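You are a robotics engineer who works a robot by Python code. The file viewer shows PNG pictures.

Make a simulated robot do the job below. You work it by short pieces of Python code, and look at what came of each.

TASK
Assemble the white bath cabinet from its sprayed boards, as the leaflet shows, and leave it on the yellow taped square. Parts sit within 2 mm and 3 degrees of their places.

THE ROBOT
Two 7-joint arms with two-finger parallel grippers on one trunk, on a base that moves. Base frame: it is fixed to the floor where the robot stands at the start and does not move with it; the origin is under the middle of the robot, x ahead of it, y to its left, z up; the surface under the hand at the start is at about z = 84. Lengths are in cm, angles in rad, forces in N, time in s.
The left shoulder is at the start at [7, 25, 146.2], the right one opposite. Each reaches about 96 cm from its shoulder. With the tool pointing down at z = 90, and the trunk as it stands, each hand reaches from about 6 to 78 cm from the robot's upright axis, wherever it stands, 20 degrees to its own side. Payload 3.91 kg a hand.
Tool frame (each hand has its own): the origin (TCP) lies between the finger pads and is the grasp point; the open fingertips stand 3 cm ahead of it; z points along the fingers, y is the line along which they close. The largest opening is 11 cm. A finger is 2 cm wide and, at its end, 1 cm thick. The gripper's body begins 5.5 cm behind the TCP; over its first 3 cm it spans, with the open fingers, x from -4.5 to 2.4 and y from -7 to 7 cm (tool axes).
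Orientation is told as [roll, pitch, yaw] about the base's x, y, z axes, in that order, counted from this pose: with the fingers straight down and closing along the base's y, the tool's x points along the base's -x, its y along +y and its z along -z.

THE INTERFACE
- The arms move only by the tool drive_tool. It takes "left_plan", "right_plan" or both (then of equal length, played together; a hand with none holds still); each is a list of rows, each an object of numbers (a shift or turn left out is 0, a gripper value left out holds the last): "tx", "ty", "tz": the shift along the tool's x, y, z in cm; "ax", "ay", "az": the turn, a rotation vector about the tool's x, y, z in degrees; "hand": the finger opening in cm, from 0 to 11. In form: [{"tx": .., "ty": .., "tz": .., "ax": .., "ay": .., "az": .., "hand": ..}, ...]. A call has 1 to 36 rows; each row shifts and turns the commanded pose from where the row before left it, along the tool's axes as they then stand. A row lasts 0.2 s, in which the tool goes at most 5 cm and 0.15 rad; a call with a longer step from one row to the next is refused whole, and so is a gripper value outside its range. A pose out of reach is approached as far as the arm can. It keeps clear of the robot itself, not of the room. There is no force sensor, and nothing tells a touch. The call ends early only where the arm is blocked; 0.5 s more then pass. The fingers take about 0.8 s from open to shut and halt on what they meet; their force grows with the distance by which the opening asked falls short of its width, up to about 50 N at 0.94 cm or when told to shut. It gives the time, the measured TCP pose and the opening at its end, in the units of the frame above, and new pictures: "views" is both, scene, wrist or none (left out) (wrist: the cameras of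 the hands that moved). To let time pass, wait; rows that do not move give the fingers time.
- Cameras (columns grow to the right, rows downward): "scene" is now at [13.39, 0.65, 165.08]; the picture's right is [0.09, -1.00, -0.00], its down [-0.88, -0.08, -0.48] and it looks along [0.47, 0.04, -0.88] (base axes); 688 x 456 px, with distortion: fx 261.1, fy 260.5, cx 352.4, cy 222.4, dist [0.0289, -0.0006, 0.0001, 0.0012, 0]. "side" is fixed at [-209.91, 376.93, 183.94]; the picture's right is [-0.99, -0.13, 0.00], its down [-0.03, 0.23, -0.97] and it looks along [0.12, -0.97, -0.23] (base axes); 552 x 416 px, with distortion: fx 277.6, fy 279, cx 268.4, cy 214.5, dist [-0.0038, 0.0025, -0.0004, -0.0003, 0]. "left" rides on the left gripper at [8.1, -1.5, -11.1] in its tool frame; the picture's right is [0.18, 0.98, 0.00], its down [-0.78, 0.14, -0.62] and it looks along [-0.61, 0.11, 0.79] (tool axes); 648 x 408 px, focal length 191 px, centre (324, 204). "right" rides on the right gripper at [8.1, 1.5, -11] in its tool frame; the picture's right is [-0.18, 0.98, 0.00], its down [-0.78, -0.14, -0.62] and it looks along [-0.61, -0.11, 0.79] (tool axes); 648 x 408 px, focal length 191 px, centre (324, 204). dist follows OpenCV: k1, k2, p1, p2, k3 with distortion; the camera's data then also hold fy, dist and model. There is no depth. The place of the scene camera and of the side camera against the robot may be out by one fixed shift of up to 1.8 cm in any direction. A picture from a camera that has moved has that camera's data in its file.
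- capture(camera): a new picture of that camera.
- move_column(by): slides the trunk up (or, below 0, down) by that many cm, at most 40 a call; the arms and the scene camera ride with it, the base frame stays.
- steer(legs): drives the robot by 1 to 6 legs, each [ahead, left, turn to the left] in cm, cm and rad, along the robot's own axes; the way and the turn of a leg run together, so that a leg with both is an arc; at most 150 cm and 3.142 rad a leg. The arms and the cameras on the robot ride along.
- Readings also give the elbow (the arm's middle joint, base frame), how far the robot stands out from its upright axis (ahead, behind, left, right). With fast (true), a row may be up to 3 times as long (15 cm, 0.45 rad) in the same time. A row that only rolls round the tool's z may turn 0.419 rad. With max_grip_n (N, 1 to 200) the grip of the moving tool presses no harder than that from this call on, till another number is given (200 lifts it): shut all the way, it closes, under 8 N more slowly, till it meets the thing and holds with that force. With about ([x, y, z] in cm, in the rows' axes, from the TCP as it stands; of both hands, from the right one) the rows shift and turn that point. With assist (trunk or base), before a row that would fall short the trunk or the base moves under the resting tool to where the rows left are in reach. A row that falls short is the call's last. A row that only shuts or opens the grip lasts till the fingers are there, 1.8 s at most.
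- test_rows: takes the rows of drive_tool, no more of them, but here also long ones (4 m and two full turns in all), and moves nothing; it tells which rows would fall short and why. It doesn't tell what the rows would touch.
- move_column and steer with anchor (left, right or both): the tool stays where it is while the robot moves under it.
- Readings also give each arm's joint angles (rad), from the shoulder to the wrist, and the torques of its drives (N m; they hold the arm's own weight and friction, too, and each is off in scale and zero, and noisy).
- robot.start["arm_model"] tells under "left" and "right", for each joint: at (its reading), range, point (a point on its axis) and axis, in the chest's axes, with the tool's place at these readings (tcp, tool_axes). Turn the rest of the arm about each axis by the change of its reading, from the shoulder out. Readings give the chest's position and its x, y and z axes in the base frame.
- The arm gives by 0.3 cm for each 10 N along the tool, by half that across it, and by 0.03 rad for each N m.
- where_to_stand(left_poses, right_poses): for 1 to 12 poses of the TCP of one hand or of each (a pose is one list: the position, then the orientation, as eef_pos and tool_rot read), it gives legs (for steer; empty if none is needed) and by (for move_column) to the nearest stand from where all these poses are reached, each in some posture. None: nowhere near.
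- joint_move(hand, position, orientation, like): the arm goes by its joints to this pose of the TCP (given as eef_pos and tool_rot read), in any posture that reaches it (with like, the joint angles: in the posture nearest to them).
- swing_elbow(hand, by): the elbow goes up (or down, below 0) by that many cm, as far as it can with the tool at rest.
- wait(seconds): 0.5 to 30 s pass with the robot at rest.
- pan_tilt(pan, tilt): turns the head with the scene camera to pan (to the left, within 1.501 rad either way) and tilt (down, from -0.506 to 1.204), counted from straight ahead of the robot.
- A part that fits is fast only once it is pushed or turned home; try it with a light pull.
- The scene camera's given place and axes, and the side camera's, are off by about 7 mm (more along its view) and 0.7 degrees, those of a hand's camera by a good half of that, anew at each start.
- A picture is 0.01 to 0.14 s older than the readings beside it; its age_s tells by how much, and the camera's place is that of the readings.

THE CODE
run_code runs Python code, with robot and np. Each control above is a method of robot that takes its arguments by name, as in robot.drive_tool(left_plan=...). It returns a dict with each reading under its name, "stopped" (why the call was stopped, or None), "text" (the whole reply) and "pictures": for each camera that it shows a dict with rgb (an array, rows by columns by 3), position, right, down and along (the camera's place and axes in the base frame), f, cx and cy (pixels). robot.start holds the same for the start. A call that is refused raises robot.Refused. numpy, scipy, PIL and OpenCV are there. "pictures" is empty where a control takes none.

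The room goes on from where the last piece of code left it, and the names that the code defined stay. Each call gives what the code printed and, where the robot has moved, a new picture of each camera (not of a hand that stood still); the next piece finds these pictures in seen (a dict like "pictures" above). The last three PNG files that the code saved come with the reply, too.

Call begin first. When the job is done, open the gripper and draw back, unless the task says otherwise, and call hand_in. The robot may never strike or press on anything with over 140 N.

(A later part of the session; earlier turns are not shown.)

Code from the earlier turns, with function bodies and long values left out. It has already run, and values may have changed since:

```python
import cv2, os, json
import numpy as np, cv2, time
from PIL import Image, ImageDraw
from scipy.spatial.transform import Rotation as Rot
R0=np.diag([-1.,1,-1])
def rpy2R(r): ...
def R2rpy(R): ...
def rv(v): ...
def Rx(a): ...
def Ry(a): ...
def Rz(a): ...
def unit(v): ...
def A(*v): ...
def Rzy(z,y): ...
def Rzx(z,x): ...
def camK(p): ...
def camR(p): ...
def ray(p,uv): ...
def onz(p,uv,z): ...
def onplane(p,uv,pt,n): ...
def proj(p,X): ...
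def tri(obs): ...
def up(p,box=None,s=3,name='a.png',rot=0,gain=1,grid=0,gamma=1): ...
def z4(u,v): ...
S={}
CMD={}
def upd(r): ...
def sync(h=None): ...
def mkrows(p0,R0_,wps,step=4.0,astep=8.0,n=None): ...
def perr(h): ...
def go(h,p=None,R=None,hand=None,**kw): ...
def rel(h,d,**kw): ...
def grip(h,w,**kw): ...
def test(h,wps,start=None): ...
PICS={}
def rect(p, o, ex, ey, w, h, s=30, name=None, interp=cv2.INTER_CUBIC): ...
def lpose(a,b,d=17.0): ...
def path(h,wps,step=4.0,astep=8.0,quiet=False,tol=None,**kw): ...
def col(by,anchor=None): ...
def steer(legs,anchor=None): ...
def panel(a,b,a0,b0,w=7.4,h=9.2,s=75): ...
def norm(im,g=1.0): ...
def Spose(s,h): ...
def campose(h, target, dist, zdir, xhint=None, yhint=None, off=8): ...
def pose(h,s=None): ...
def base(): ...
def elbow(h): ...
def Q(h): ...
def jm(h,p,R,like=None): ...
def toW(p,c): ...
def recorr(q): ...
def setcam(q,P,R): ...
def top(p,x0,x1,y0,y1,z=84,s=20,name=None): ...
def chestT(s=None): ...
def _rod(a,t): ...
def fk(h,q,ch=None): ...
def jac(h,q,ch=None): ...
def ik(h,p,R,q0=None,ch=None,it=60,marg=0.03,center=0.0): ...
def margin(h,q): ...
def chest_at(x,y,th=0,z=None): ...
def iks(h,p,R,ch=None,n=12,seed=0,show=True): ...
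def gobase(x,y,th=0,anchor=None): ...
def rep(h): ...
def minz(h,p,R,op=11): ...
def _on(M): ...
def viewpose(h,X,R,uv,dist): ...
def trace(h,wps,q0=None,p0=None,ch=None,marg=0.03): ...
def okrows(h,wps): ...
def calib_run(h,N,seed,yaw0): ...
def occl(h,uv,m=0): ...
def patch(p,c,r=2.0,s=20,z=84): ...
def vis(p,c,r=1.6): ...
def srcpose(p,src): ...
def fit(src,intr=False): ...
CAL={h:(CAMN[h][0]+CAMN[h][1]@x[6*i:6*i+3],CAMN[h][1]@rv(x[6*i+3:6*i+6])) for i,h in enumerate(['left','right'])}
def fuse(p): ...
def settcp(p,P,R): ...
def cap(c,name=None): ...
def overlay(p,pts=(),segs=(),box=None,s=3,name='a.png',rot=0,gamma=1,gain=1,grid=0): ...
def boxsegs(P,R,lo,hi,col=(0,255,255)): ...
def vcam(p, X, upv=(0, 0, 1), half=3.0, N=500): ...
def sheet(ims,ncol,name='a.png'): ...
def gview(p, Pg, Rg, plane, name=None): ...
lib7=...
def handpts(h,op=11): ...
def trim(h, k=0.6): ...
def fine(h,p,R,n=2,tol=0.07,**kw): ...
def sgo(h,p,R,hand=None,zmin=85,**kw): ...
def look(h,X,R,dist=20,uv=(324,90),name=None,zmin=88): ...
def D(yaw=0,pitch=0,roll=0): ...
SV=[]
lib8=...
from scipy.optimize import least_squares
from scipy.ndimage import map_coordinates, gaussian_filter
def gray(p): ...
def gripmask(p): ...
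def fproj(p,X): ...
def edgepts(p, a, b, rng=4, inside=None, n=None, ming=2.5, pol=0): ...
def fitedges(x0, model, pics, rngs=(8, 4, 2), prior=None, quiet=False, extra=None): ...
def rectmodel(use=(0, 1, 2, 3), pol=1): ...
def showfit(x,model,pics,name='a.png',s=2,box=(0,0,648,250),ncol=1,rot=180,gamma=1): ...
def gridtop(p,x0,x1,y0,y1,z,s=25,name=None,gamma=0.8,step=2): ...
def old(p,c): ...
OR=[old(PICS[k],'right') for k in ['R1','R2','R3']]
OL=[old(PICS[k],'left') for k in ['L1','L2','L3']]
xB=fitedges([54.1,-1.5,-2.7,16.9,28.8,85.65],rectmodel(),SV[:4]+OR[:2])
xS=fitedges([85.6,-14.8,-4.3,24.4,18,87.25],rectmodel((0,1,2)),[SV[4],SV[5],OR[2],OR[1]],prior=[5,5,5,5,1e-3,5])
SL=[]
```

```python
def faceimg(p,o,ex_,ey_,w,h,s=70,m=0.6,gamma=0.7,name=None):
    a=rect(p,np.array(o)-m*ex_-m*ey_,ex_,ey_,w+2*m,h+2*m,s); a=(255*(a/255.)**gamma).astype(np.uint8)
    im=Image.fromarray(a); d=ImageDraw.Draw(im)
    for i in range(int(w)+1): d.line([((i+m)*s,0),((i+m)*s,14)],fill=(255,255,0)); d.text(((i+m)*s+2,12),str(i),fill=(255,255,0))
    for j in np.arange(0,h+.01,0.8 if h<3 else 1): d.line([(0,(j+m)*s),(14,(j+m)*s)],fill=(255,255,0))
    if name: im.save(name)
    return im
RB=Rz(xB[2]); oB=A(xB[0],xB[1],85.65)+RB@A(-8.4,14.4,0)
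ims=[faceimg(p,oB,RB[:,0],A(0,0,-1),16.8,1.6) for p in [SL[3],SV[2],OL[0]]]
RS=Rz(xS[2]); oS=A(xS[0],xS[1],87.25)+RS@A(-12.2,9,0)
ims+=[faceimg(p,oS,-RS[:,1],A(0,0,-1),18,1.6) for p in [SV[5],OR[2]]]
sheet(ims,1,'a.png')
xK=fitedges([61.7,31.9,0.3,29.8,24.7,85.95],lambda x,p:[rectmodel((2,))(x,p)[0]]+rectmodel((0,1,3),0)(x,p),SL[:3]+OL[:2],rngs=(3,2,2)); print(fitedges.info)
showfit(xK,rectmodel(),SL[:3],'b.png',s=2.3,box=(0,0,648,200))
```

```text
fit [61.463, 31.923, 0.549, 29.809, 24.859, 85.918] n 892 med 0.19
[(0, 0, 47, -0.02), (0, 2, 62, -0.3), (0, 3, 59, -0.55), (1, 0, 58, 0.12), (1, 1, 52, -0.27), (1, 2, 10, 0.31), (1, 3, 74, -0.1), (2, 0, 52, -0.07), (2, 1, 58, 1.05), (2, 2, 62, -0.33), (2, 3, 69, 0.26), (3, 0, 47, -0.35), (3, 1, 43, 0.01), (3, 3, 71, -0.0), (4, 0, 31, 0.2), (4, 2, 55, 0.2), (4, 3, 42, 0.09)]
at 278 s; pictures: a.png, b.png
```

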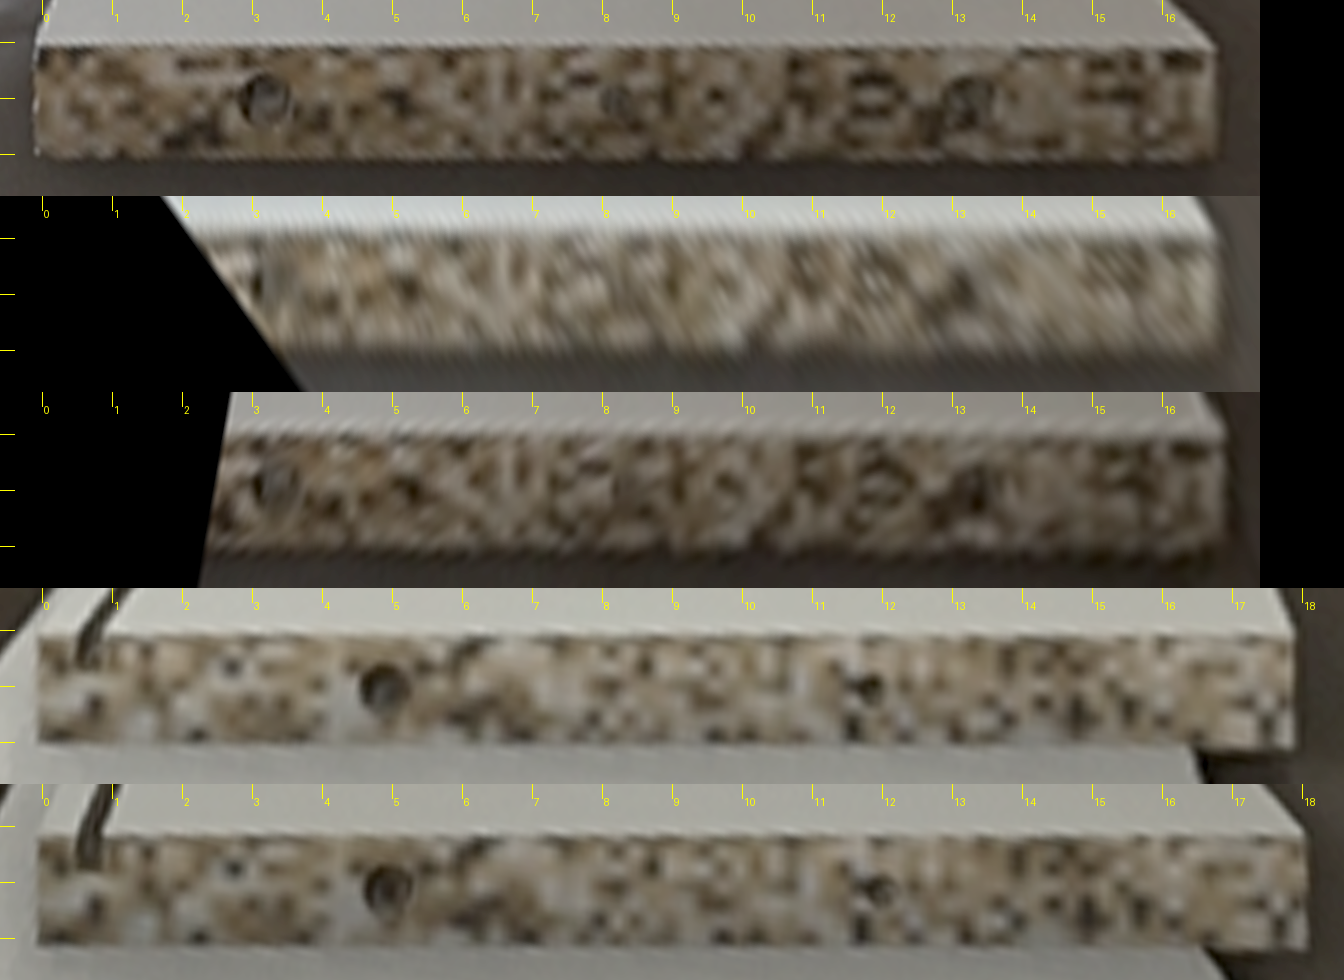

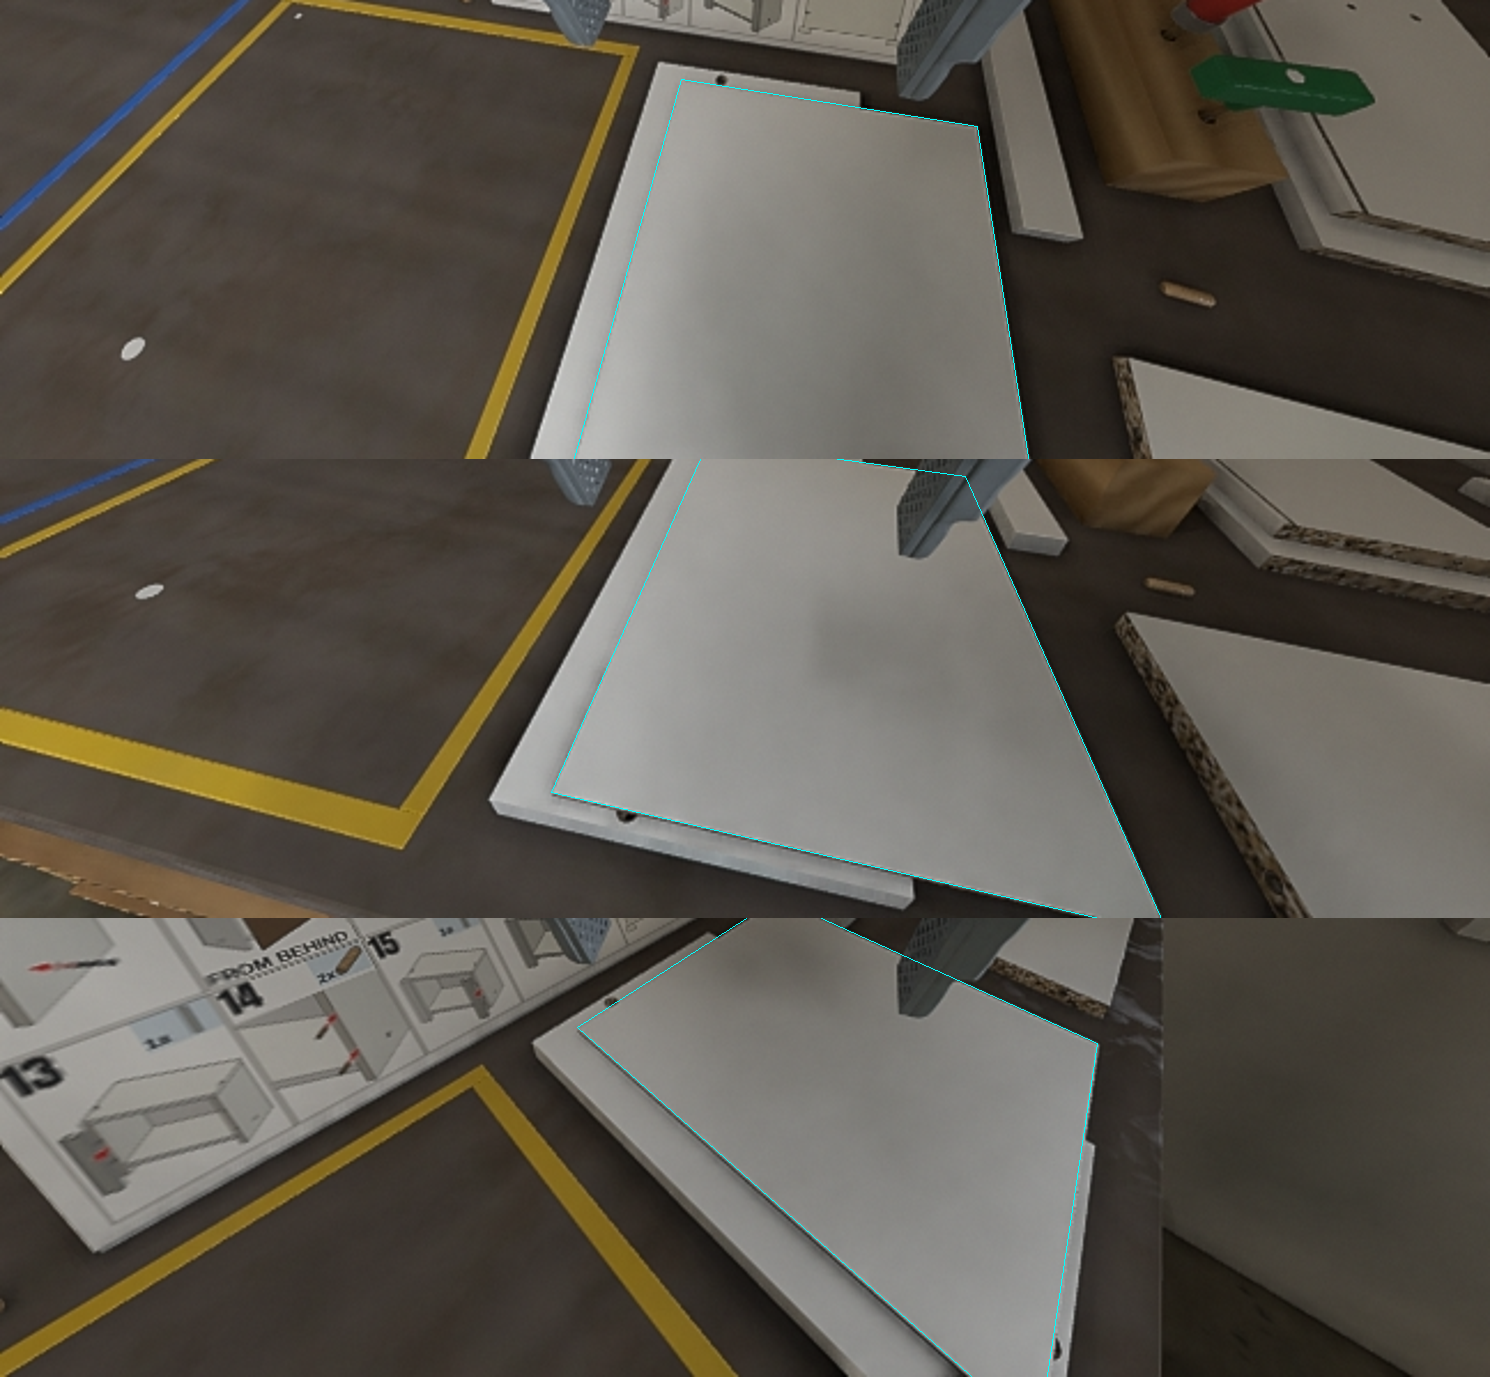

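```python
SB=[]
for X,R,d in [((50,13,85),D(-95,-52),18.5),((58,13,85),D(-85,-52),18.5)]:
    SB.append(look('left',X,R,d,uv=(324,55),zmin=88))
sgo('left',A(52,48,108),D(0,-15))
pf=look('right',(62.3,-4,85),D(135,-12),22,uv=(324,120),zmin=92); rep('right')
ims=[faceimg(p,oB,RB[:,0],A(0,0,-1),16.8,1.6,s=85) for p in SB]
ims.append(up(pf,(50,0,600,230),2.6,None,rot=180,gamma=.7))
sheet(ims,1,'a.png')
sgo('right',A(62,-8,104),D(0,-5))
```

```text
left pos [ 51.45  48.46 107.96] err [-0.55  0.46 -0.04] aerr [-0.22 -0.18  0.08] open 10.98 q [ 0.81  0.75 -0.96  2.12  0.88 -1.73  1.07] elb [ 29.  80. 117.]
right pos [62.28 -3.12 95.66] err [-0.    0.07 -0.03] aerr [-0.3   0.1   0.24] open 11.01 q [ 1.2   0.81 -1.56  1.36  1.57 -1.31 -1.83] elb [ 34. -24. 126.]
right pos [ 62.05  -7.95 104.22] err [0.05 0.05 0.22] aerr [-0.11 -0.04 -0.16] open 11.01 q [ 1.28  0.99 -1.51  1.63  1.34 -1.33  0.67] elb [ 30. -28. 130.]
at 290 s; pictures: scene, right, left, side, a.png
```

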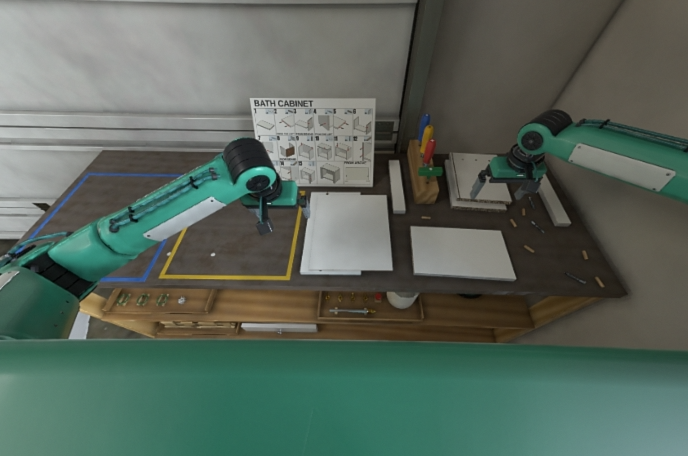

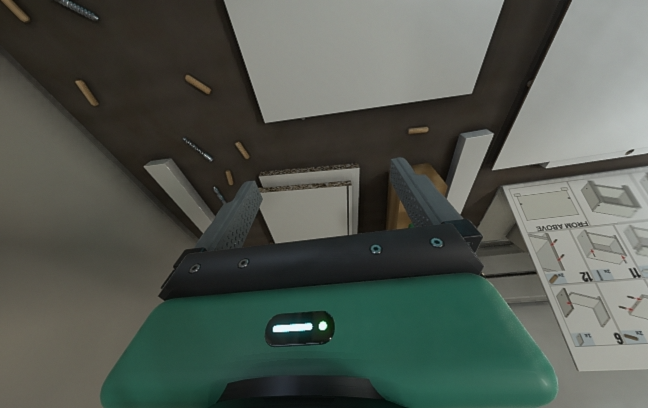

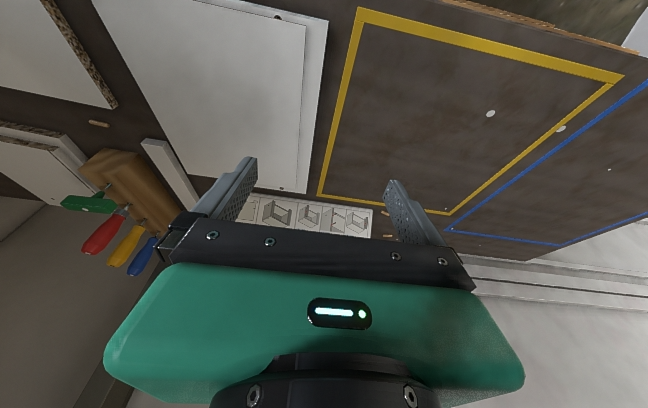

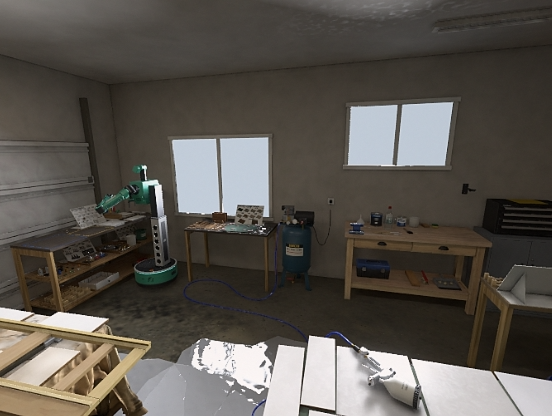

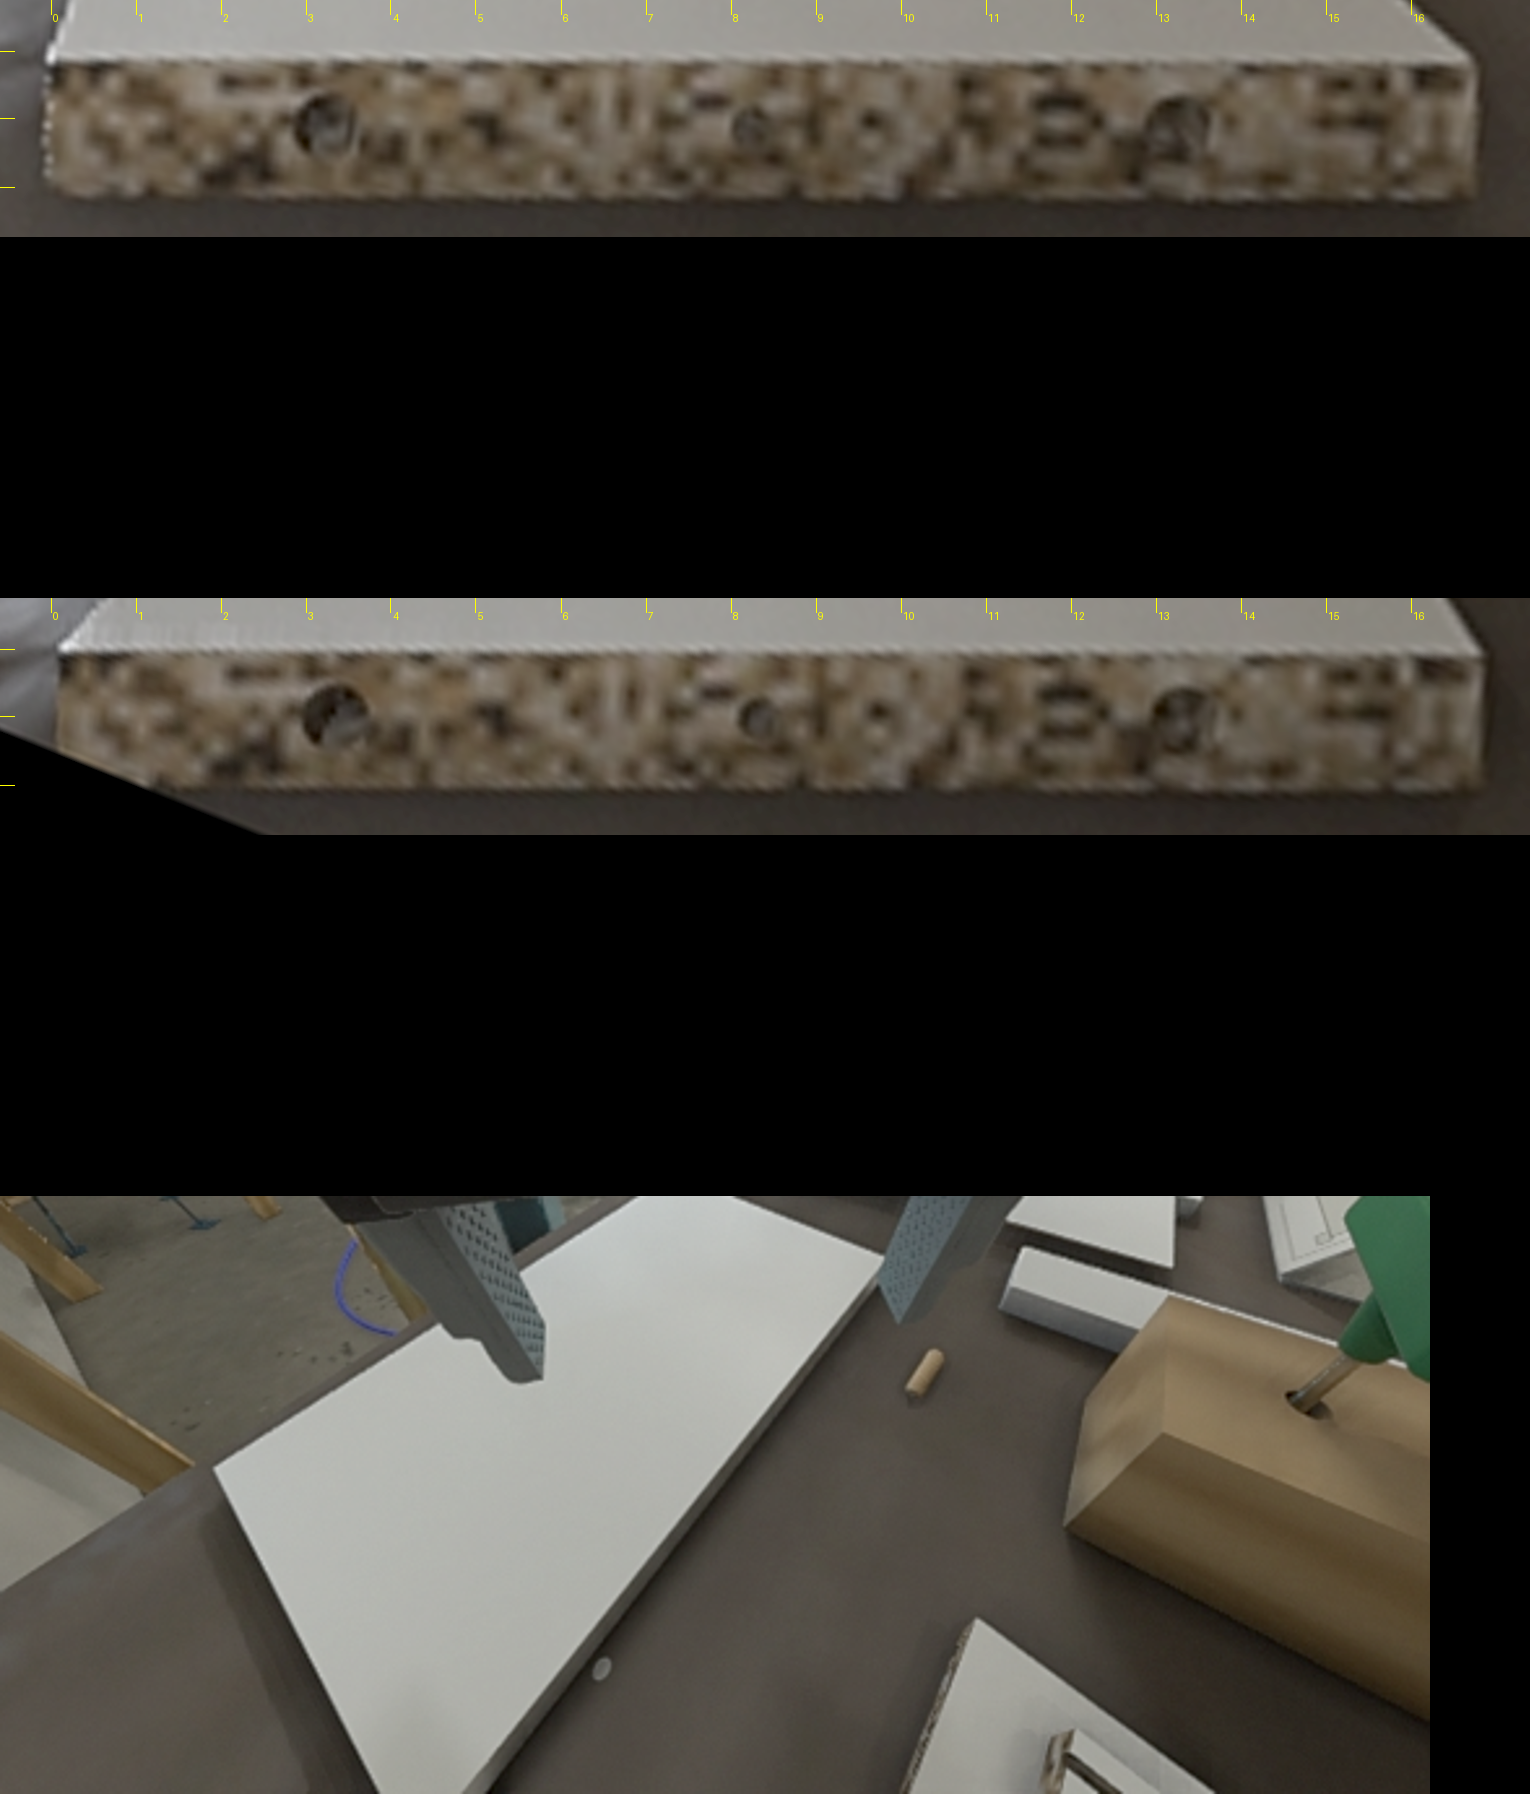

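```python
def blob(p,X,r=0.7,n=(0,0,1),dark=True,ex_=None,s=40):
    n=unit(n); ex_=unit(np.cross(n,[0.3,0.5,0.8])) if ex_ is None else unit(ex_); ey_=np.cross(n,ex_); X=np.array(X,float)
    for it in range(2):
        g=rect(p,X-r*ex_-r*ey_,ex_,ey_,2*r+1e-6,2*r+1e-6,s).astype(float).mean(2)
        if not dark: g=-g
        bg=np.percentile(g,75); m=(g<(bg+g.min())/2+0.1*(bg-g.min())); jj,ii=np.nonzero(m)
        X=X+((ii.mean()+.5)/s-r)*ex_+((jj.mean()+.5)/s-r)*ey_
    return X,2*np.sqrt(m.sum()/np.pi)/s
for p in [SV[4]]:
    xs=fitedges(xS,rectmodel((0,1,2)),[p],rngs=(3,2),prior=[5,5,5,5,1e-3,1e-3])
    for X in [(94.35,-11.05),(94,-16),(93.55,-21)]:
        c,d=blob(p,(*X,xs[5])); print(Rz(xs[2]).T@(c-A(xs[0],xs[1],xs[5]))+A(xs[3]/2,9,0),d)
RL0=Rzx([1,0,0],[0,-1,0]); RLup=Rzx([1,0,0],[0,0,1]); RLdn=Rzx([1,0,0],[0,0,-1])
for bx,by,th,cz in [(-15,28,0,137),(-22,28,0,130),(-15,28,-20,130)]:
    ch=chest_at(bx,by,th,cz); print('base',bx,by,th,cz)
    for nm,P,R in [('pick',A(39,-9,84.85),RL0),('up',A(47,8,108),RLup),('dn',A(47,8,91),RLdn)]:
        print(nm); iks('left',P,R,ch,n=5)
    print('dowel'); iks('right',A(55,5.4,115),Rzx([0,1,0],[0,0,1]),ch,n=5)
    print('key'); iks('right',A(53,8,131),D(0),ch,n=5)
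```

```text
fit [85.669, -14.894, -4.717, 24.438, 18.0, 87.174] n 148 med 0.05
[20.59 13.56  0.  ] 0.7119750653974384
[20.6   8.55  0.  ] 0.6295203001483108
[20.61  3.55  0.  ] 0.6663649834935716
base -15 28 0 137
pick
no ik
up
[ 0.7  -0.19 -1.33  1.26 -0.92 -1.31 -1.62] marg 0.21 elb [ 17.44  43.52 107.68]
[ 0.52 -0.26 -1.1   1.26  2.    1.14  1.41] marg 0.15 elb [ 11.88  41.16 104.42]
dn
[ 0.57 -0.33 -1.35  0.69 -1.22 -1.16  1.98] marg 0.07 elb [ 12.47  38.06 106.11]
dowel
[ 0.73  0.41 -0.26  1.04  2.05 -1.57  1.72] marg 0.43 elb [ 18.17 -12.54 111.12]
[ 0.9   0.64 -0.84  1.04 -0.58  1.36 -1.61] marg 0.65 elb [ 18.54 -19.74 117.64]
key
[ 1.85  0.56 -1.7   1.35  1.8  -1.65  0.78] marg 0.36 elb [ 25.48 -16.6  146.7 ]
[ 1.88  0.56 -1.74  1.35 -1.31  1.62 -2.36] marg 0.38 elb [ 25.3  -16.51 147.49]
base -22 28 0 130
pick
no ik
up
[ 0.95 -0.2  -1.37  1.19 -0.67 -1.31 -1.61] marg 0.21 elb [ 16.79  43.32 107.81]
[ 0.7  -0.29 -1.03  1.19  2.15  1.1   1.33] marg 0.11 elb [ 10.36  40.01 101.99]
dn
[ 0.73 -0.33 -1.34  0.71 -1.05 -1.1   1.89] marg 0.07 elb [ 10.29  38.35 102.76]
dowel
[ 1.02  0.34 -0.27  0.71  1.99 -1.66  1.71] marg 0.35 elb [ 18.29  -9.62 111.88]
[ 1.16  0.52 -0.98  0.71 -0.51  1.48 -1.6 ] marg 0.53 elb [ 18.03 -15.37 117.04]
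key
[ 1.9   0.36 -1.69  0.9   1.82 -1.77  0.55] marg 0.24 elb [ 21.04  -9.14 142.36]
[ 1.92  0.36 -1.74  0.9  -1.28  1.74 -2.6 ] marg 0.26 elb [ 20.82  -9.06 143.08]
[ 2.17 -0.37  2.41  0.9   0.78  1.53  2.88] marg 0.03 elb [ 16.87  16.31 150.24]
base -15 28 -20 130
pick
no ik
up
[ 0.55  0.07 -0.95  1.68 -1.   -1.42 -1.93] marg 0.47 elb [21.19 42.62 96.66]
[ 0.4  -0.06 -0.76  1.68  1.99  1.23  1.1 ] marg 0.34 elb [14.74 39.64 94.03]
dn
[ 0.41  0.03 -0.96  1.32 -1.23 -1.26  1.6 ] marg 0.43 elb [15.93 42.92 93.81]
dowel
[ 1.13 -0.01 -0.48  0.54  2.01 -1.67  1.63] marg 0.34 elb [ 18.21  -9.18 114.79]
[ 1.26  0.11 -1.18  0.54 -0.45  1.53 -1.65] marg 0.48 elb [ 18.13 -13.4  118.89]
key
[ 1.88 -0.05 -1.61  0.76  1.83 -1.76  0.48] marg 0.24 elb [ 19.95  -6.96 142.42]
at 290 s; pictures: none, as the robot has not moved
```

```python
def tq(h): return np.array(S[h+'_joint torques'])
R=D(-2.7)
go('right',A(57,-1.8,92),R,quiet=True); fine('right',A(57,-1.8,89.2),R)
t0=tq('right')
for z in [88.7,88.4,88.1]:
    go('right',A(57,-1.8,z),R,quiet=True); p=cap('right'); print(z,p['tcp'][0],tq('right')-t0)
p0=cap('right')
go('right',A(54,1.0,88.1),D(0),step=0.5); p=cap('right'); print(p['tcp'][0])
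x=fitedges([51,1.2,0,16.8,28.8,85.65],rectmodel(),[p],prior=[5,5,5,1e-3,1e-3,1e-3],rngs=(14,6,2)); print(fitedges.info)
showfit(x,rectmodel(),[p],'a.png',s=1.5)
```

```text
right fine [57.   -1.79 89.11] e [ 0.    0.01 -0.09] [-0.01 -0.08  0.29]
88.7 [56.99 -1.74 88.79] [-0.35  0.2   0.11  0.23 -0.15  0.06  0.05]
88.4 [56.93 -1.7  88.57] [-2.65  0.79 -0.84 -1.35 -0.38 -0.06 -0.03]
88.1 [56.93 -1.7  88.57] [-6.25 -0.27 -3.08 -2.33 -0.5   0.47 -0.01]
right pos [54.12  0.9  88.72] err [ 0.12 -0.1   0.62] aerr [ 0.   -0.4   0.02] open 10.99 q [ 1.07  0.84 -1.65  1.66  1.17 -1.16  0.92] elb [ 32. -25. 123.]
[54.24  0.92 88.64]
fit [50.771, 1.203, -0.883, 16.8, 28.8, 85.65] n 11 med 0.02
[(0, 0, 11, -0.0)]
at 297 s; pictures: scene, right, side, a.png
```

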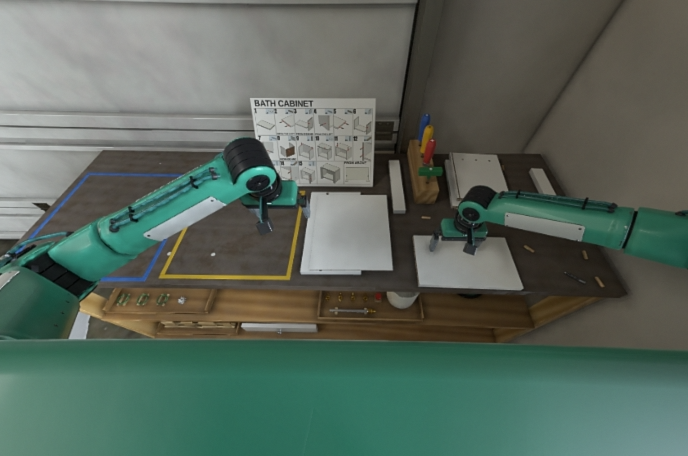

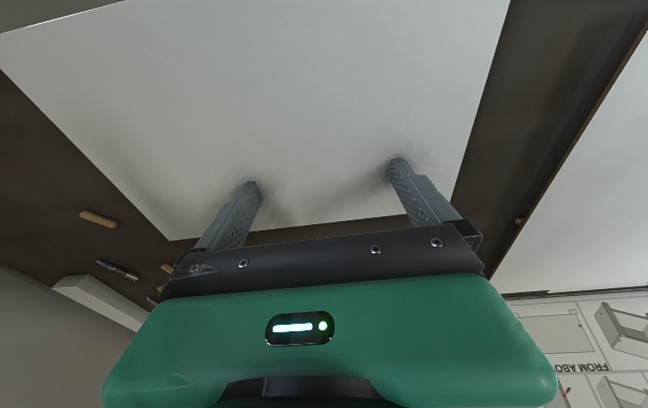

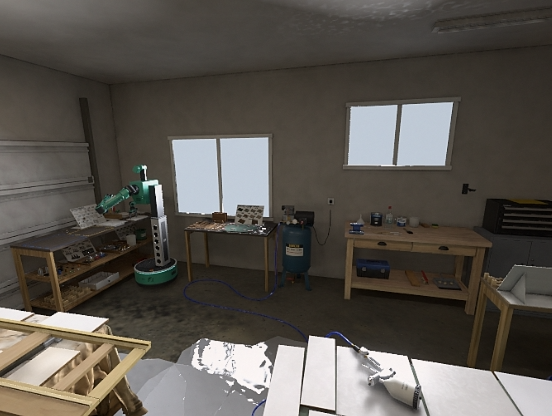

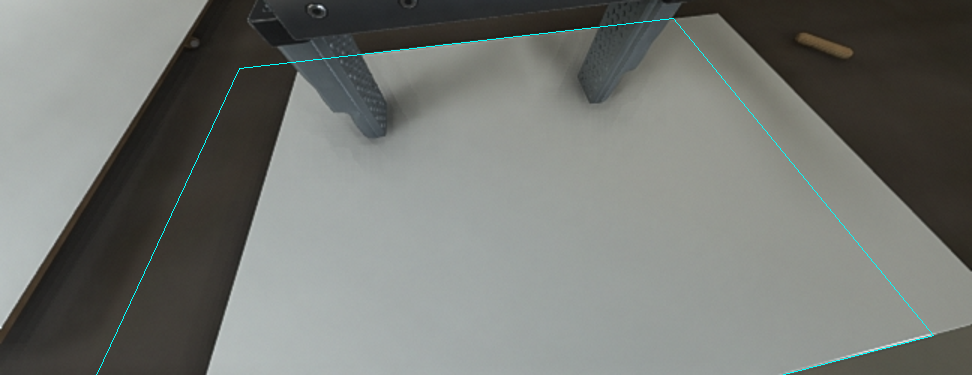

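```python
x=fitedges([51,-1.4,0,16.8,28.8,85.65],rectmodel(),[p],prior=[5,5,5,1e-3,1e-3,1e-3],rngs=(14,6,2)); print(fitedges.info)
x0=fitedges(xB,rectmodel(),[p0],prior=[5,5,5,1e-3,1e-3,1e-3],rngs=(14,6,2)); print(fitedges.info)
for k in range(3):
    go('right',CMD['right'][0]+A(0,1,0),step=0.25,quiet=True); p=cap('right'); print(p['tcp'][0],perr('right'),tq('right')-t0)
    x=fitedges(x,rectmodel(),[p],prior=[5,5,5,1e-3,1e-3,1e-3],rngs=(20,6,2))
showfit(x,rectmodel(),[p],'a.png',s=1.5)
```

```text
fit [50.703, -2.369, -0.781, 16.8, 28.8, 85.65] n 86 med 0.06
[(0, 0, 17, -0.02), (0, 2, 38, -0.06), (0, 3, 31, -0.02)]
Traceback (most recent call last):
  File "code31", line 3, in <module>
    x0=fitedges(xB,rectmodel(),[p0],prior=[5,5,5,1e-3,1e-3,1e-3],rngs=(14,6,2)); print(fitedges.info)
ValueError: need at least one array to concatenate
at 297 s; pictures: none, as the robot has not moved
```

```python
print(xB, p0['tcp'])
showfit(xB,rectmodel(),[p0,pf],'a.png',s=1.5)
```

```text
[53.94 -1.63 -2.69 16.79 28.75 85.7 ] (array([56.93, -1.7 , 88.57]), array([[-1.  ,  0.04,  0.  ],
       [ 0.04,  1.  , -0.  ],
       [-0.  ,  0.  , -1.  ]]))
at 297 s; pictures: a.png
```

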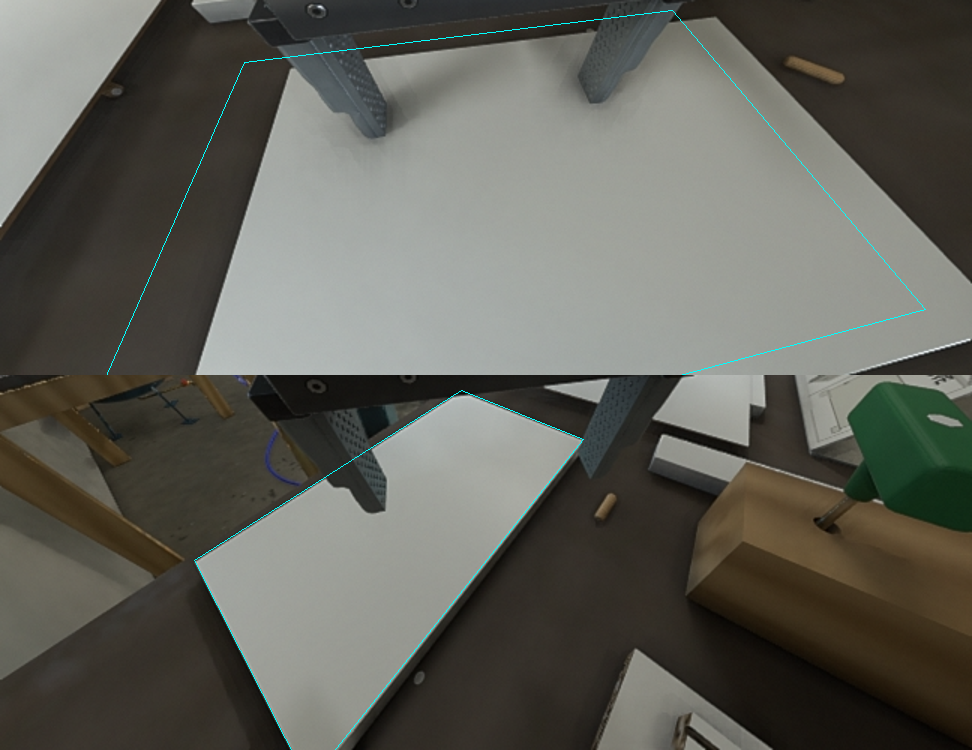

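```python
sheet([gridtop(q,42,72,-30,22,84.05,14,step=4) for q in [SV[0],p0,p]],2,'a.png')
print(p0['position'],p0['rawP'],p0['f'],p0['S']['right_eef_pos'],p0['S']['clock'],p0['age_s'])
```

```text
[49.01  0.3  99.48] [48.88  0.03 99.5 ] 190.9 [56.2, -9.2, 88.63] 295.0 0.039
at 297 s; pictures: a.png
```

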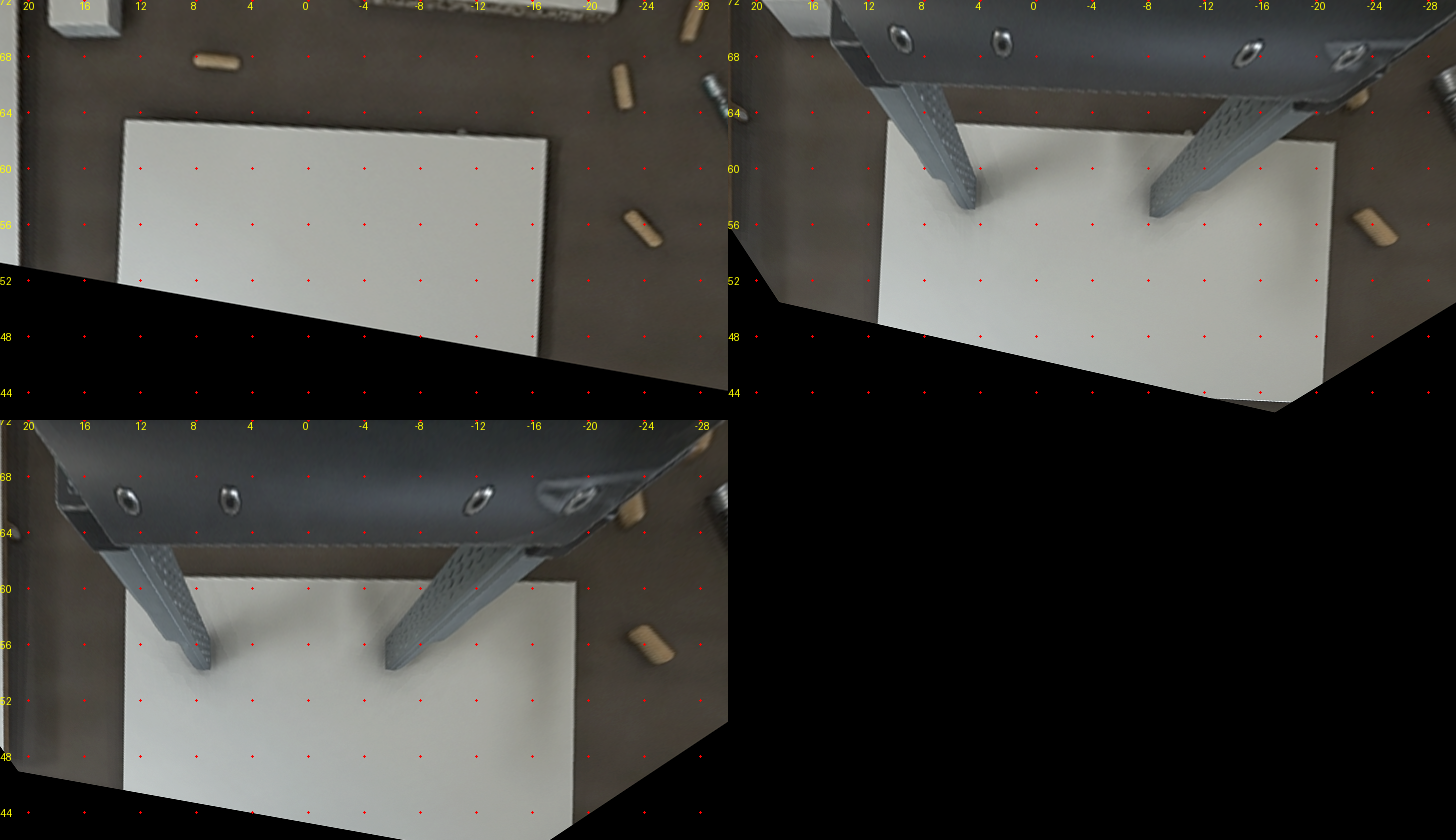

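```python
fs=sorted(os.listdir('pics'),key=lambda f:os.path.getmtime('pics/'+f)); print(len(fs),fs[-24:])
```

```text
442 ['067_left.json', '222_left.json', '434_scene.json', '079_right.json', '208_left.png', '098_scene.png', '156_left.png', '336_right.png', '092_right.json', '070_side.png', '061_scene.png', '001_scene.json', '434_side.json', '296_right.png', '363_right.json', '000_right.json', '000_side.png', '428_right.json', '374_right.png', '019_scene.png', '120_left.json', '363_scene.json', '061_left.png', '344_right.json']
at 297 s; pictures: none, as the robot has not moved
```

```python
fs=sorted(f for f in os.listdir('pics') if f.endswith('right.png'))[-9:]; print(fs)
ims=[]
for f in fs:
    j=json.load(open('pics/'+f[:-4]+'.json')); 
    if f==fs[0]: print(j)
    q={k:(np.array(v) if isinstance(v,list) else v) for k,v in j.items()}; q['rgb']=np.array(Image.open('pics/'+f).convert('RGB'))
    q.setdefault('f',190.9);q.setdefault('cx',324);q.setdefault('cy',204)
    q=toW(q,'right'); print(f,q['position']); ims.append(gridtop(q,42,72,-30,22,85.65,10,step=4))
sheet(ims,3,'a.png')
```

```text
['420_right.png', '422_right.png', '424_right.png', '426_right.png', '428_right.png', '430_right.png', '431_right.png', '433_right.png', '434_right.png']
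{'position': [48.43, -6.47, 100.54], 'right': [0.3565, 0.9343, -0.0021], 'down': [0.7362, -0.2795, 0.6163], 'along': [0.5753, -0.2213, -0.7874], 'f': 190.9, 'cx': 324.0, 'cy': 204.0, 'age_s': 0.05}
420_right.png [ 48.86   0.08 100.54]
422_right.png [ 49.     0.15 100.09]
424_right.png [ 49.02  -0.01 100.08]
426_right.png [48.96  0.11 99.78]
428_right.png [48.89  0.03 99.5 ]
430_right.png [48.88  0.03 99.5 ]
431_right.png [48.88  0.03 99.5 ]
433_right.png [46.18  2.44 99.51]
434_right.png [46.18  2.44 99.51]
at 297 s; pictures: a.png
```

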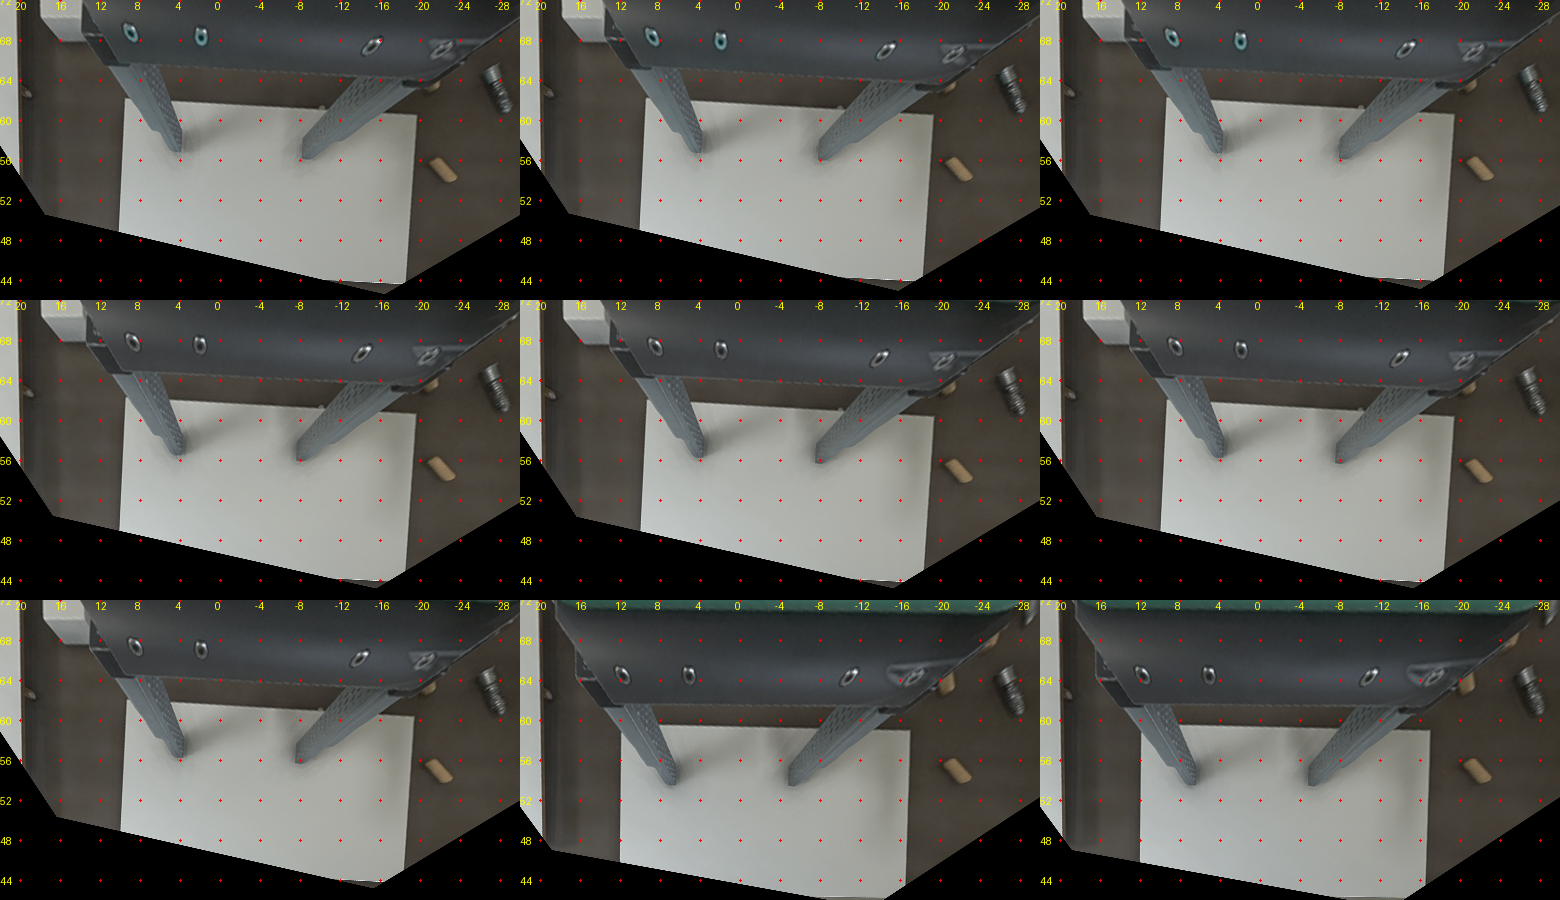

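```python
fs=sorted(f for f in os.listdir('pics') if f.endswith('.png') and 405<=int(f[:3])<=420 and 'side' not in f); print(fs)
ims=[]
for f in fs:
    j=json.load(open('pics/'+f[:-4]+'.json')) if os.path.exists('pics/'+f[:-4]+'.json') else None
    if j is None: continue
    q={k:(np.array(v) if isinstance(v,list) else v) for k,v in j.items()}; q['rgb']=np.array(Image.open('pics/'+f).convert('RGB'))
    q=toW(q,f[4:-4]); print(f,q['position']); ims.append(gridtop(q,42,72,-30,22,85.65,10,step=4))
sheet(ims,3,'a.png')
```

```text
['406_left.png', '409_left.png', '414_right.png', '417_left.png', '417_right.png', '417_scene.png', '420_right.png']
406_left.png [51.33 27.57 96.22]
409_left.png [56.85 27.59 96.23]
414_right.png [ 68.55 -11.3  104.86]
417_left.png [ 40.87  47.   116.51]
417_right.png [ 53.    -6.61 114.39]
417_scene.png [ 14.16  28.88 156.66]
420_right.png [ 48.86   0.08 100.54]
at 297 s; pictures: a.png
```

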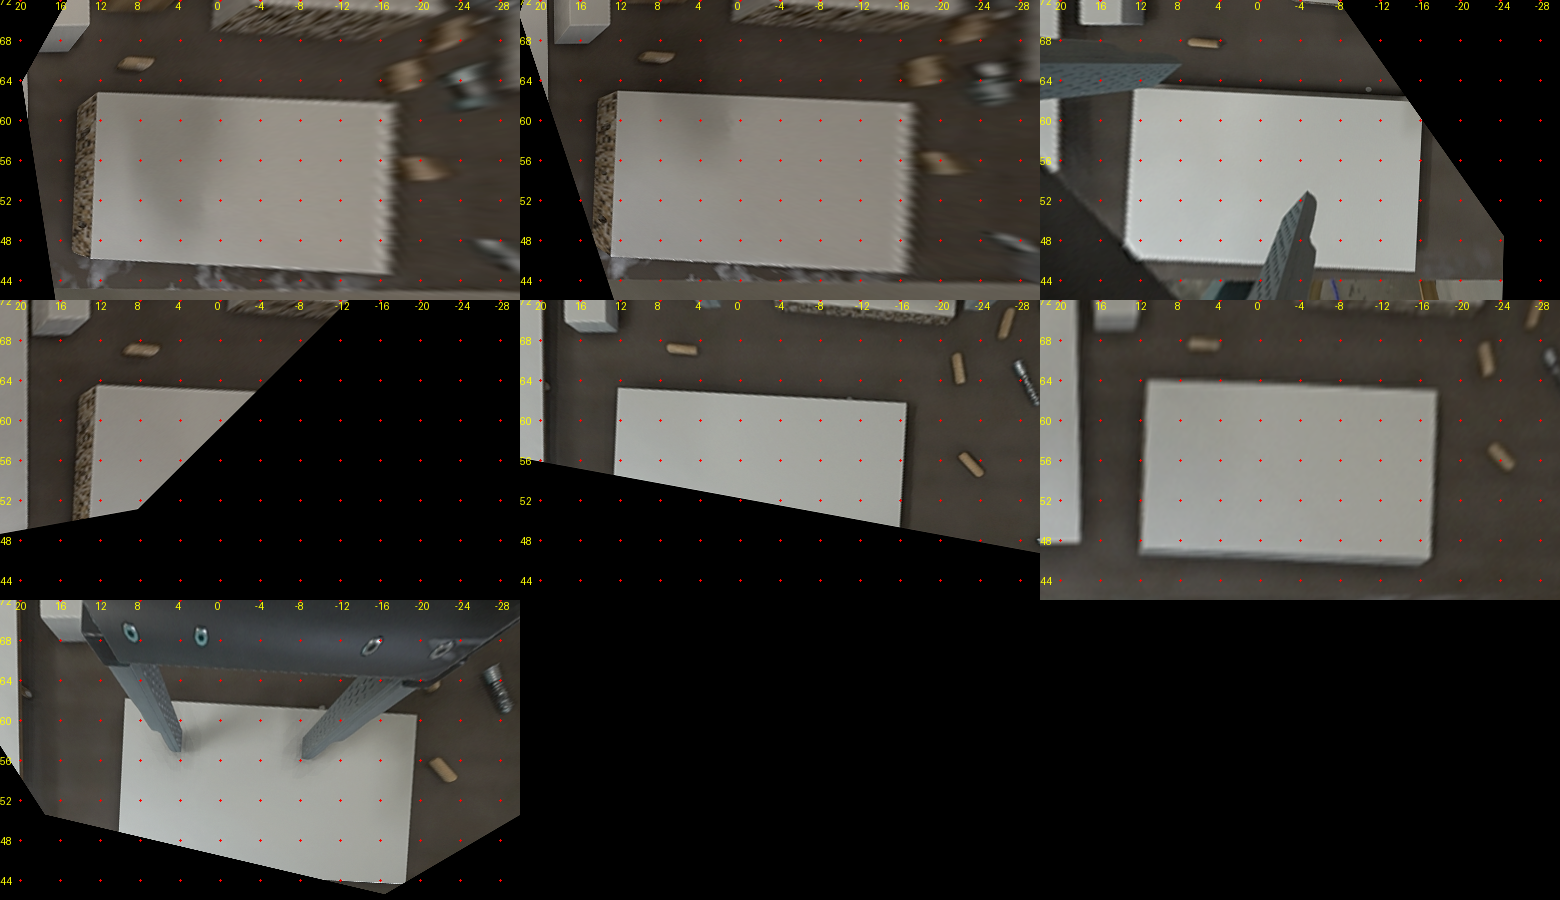

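```python
PF=[5,5,5,1e-3,1e-3,1e-3]
p=cap('right'); x=fitedges(x,rectmodel(),[p],prior=PF,rngs=(14,6,2))
go('right',CMD['right'][0]+A(-3,3,0),D(0.8),step=0.5); p=cap('right')
x=fitedges(x+A(-3,3,0.8,0,0,0),rectmodel((0,2,3)),[p],prior=PF,rngs=(14,6,2))
d=A(45.1,2.3,0)-A(x[0],x[1],0); print(d)
assert np.linalg.norm(d)<4
go('right',CMD['right'][0]+d,step=0.5); p=cap('right')
x=fitedges(x+A(*d,0,0,0),rectmodel((2,3)),[p],prior=PF,rngs=(14,6,2))
go('right',CMD['right'][0]+A(0,0,3),step=1,quiet=True)
p=look('right',(45,2,85.65),D(0,-5),32,uv=(324,80))
x=fitedges(x,rectmodel(),[p],prior=PF,rngs=(8,4,2)); xB=x
showfit(x,rectmodel(),[p],'a.png',s=1.5)
RL0=Rzx([1,0,0],[0,-1,0])
for bx,by,th,cz in [(-15,28,-25,125),(-15,28,-35,125),(-20,28,-30,120),(-10,28,-35,130)]:
    ch=chest_at(bx,by,th,cz); print('base',bx,by,th,cz)
    for nm,P,R in [('pick',A(39,-7,84.85),RL0),('pre',A(30,-7,84.85),RL0),('up',A(47,8,108),RLup),('dn',A(47,8,91),RLdn)]:
        print(nm,end=' '); iks('left',P,R,ch,n=2)
```

```text
fit [50.702, -2.369, -0.777, 16.8, 28.8, 85.65] n 88 med 0.05
right pos [51.12  3.94 88.62] err [ 0.12 -0.06  0.52] aerr [-0.05 -0.23  0.43] open 11.01 q [ 1.05  0.83 -1.66  1.75  1.11 -1.19  1.01] elb [ 32. -24. 122.]
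fit [47.849, -0.143, 1.257, 16.8, 28.8, 85.585] n 66 med 0.03
[-2.75  2.44  0.  ]
right pos [48.42  6.28 88.54] err [ 0.17 -0.16  0.44] aerr [-0.05 -0.23  0.43] open 11.0 q [ 1.04  0.82 -1.68  1.83  1.06 -1.2   1.11] elb [ 32. -24. 122.]
fit [45.119, 1.546, 1.834, 16.8, 28.8, 85.585] n 5 med 0.02
fit [46.354, 1.734, 2.2, 16.8, 28.8, 85.585] n 193 med 0.15
base -15 28 -25 125
pick no ik
pre no ik
up [ 1.59  0.24 -2.06  1.82  0.12 -1.98 -1.06] marg 0.03 elb [ 40.79  38.38 124.94]
dn [ 0.35  0.08 -0.82  1.52 -1.22 -1.26  1.43] marg 0.48 elb [16.14 42.97 87.95]
base -15 28 -35 125
pick no ik
pre no ik
up [ 1.86  0.25 -2.42  1.96  0.48 -1.98 -0.66] marg 0.03 elb [ 40.99  29.91 134.92]
dn [ 0.2   0.14 -0.61  1.66 -1.27 -1.25  1.39] marg 0.54 elb [15.65 42.64 86.49]
base -20 28 -30 120
pick no ik
pre no ik
up [ 0.69  0.25 -0.8   1.84 -0.8  -1.54 -2.09] marg 0.47 elb [25.35 40.74 90.84]
dn [ 0.38  0.14 -0.67  1.61 -1.13 -1.23  1.31] marg 0.54 elb [14.8  41.85 83.73]
base -10 28 -35 130
pick [ 0.57 -0.08 -1.35  1.01 -0.95 -1.74 -2.85] marg 0.15 elb [25.02 27.66 96.97]
pre [ 0.32 -0.21 -1.13  1.06 -1.34 -1.7  -2.95] marg 0.05 elb [15.14 28.77 93.59]
up [ 0.24  0.11 -0.66  1.96 -1.21 -1.4  -2.08] marg 0.51 elb [21.12 40.6  91.78]
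dn [ 0.12  0.11 -0.68  1.61 -1.38 -1.29  1.51] marg 0.52 elb [17.34 43.48 90.69]
at 304 s; pictures: scene, right, side, a.png
```

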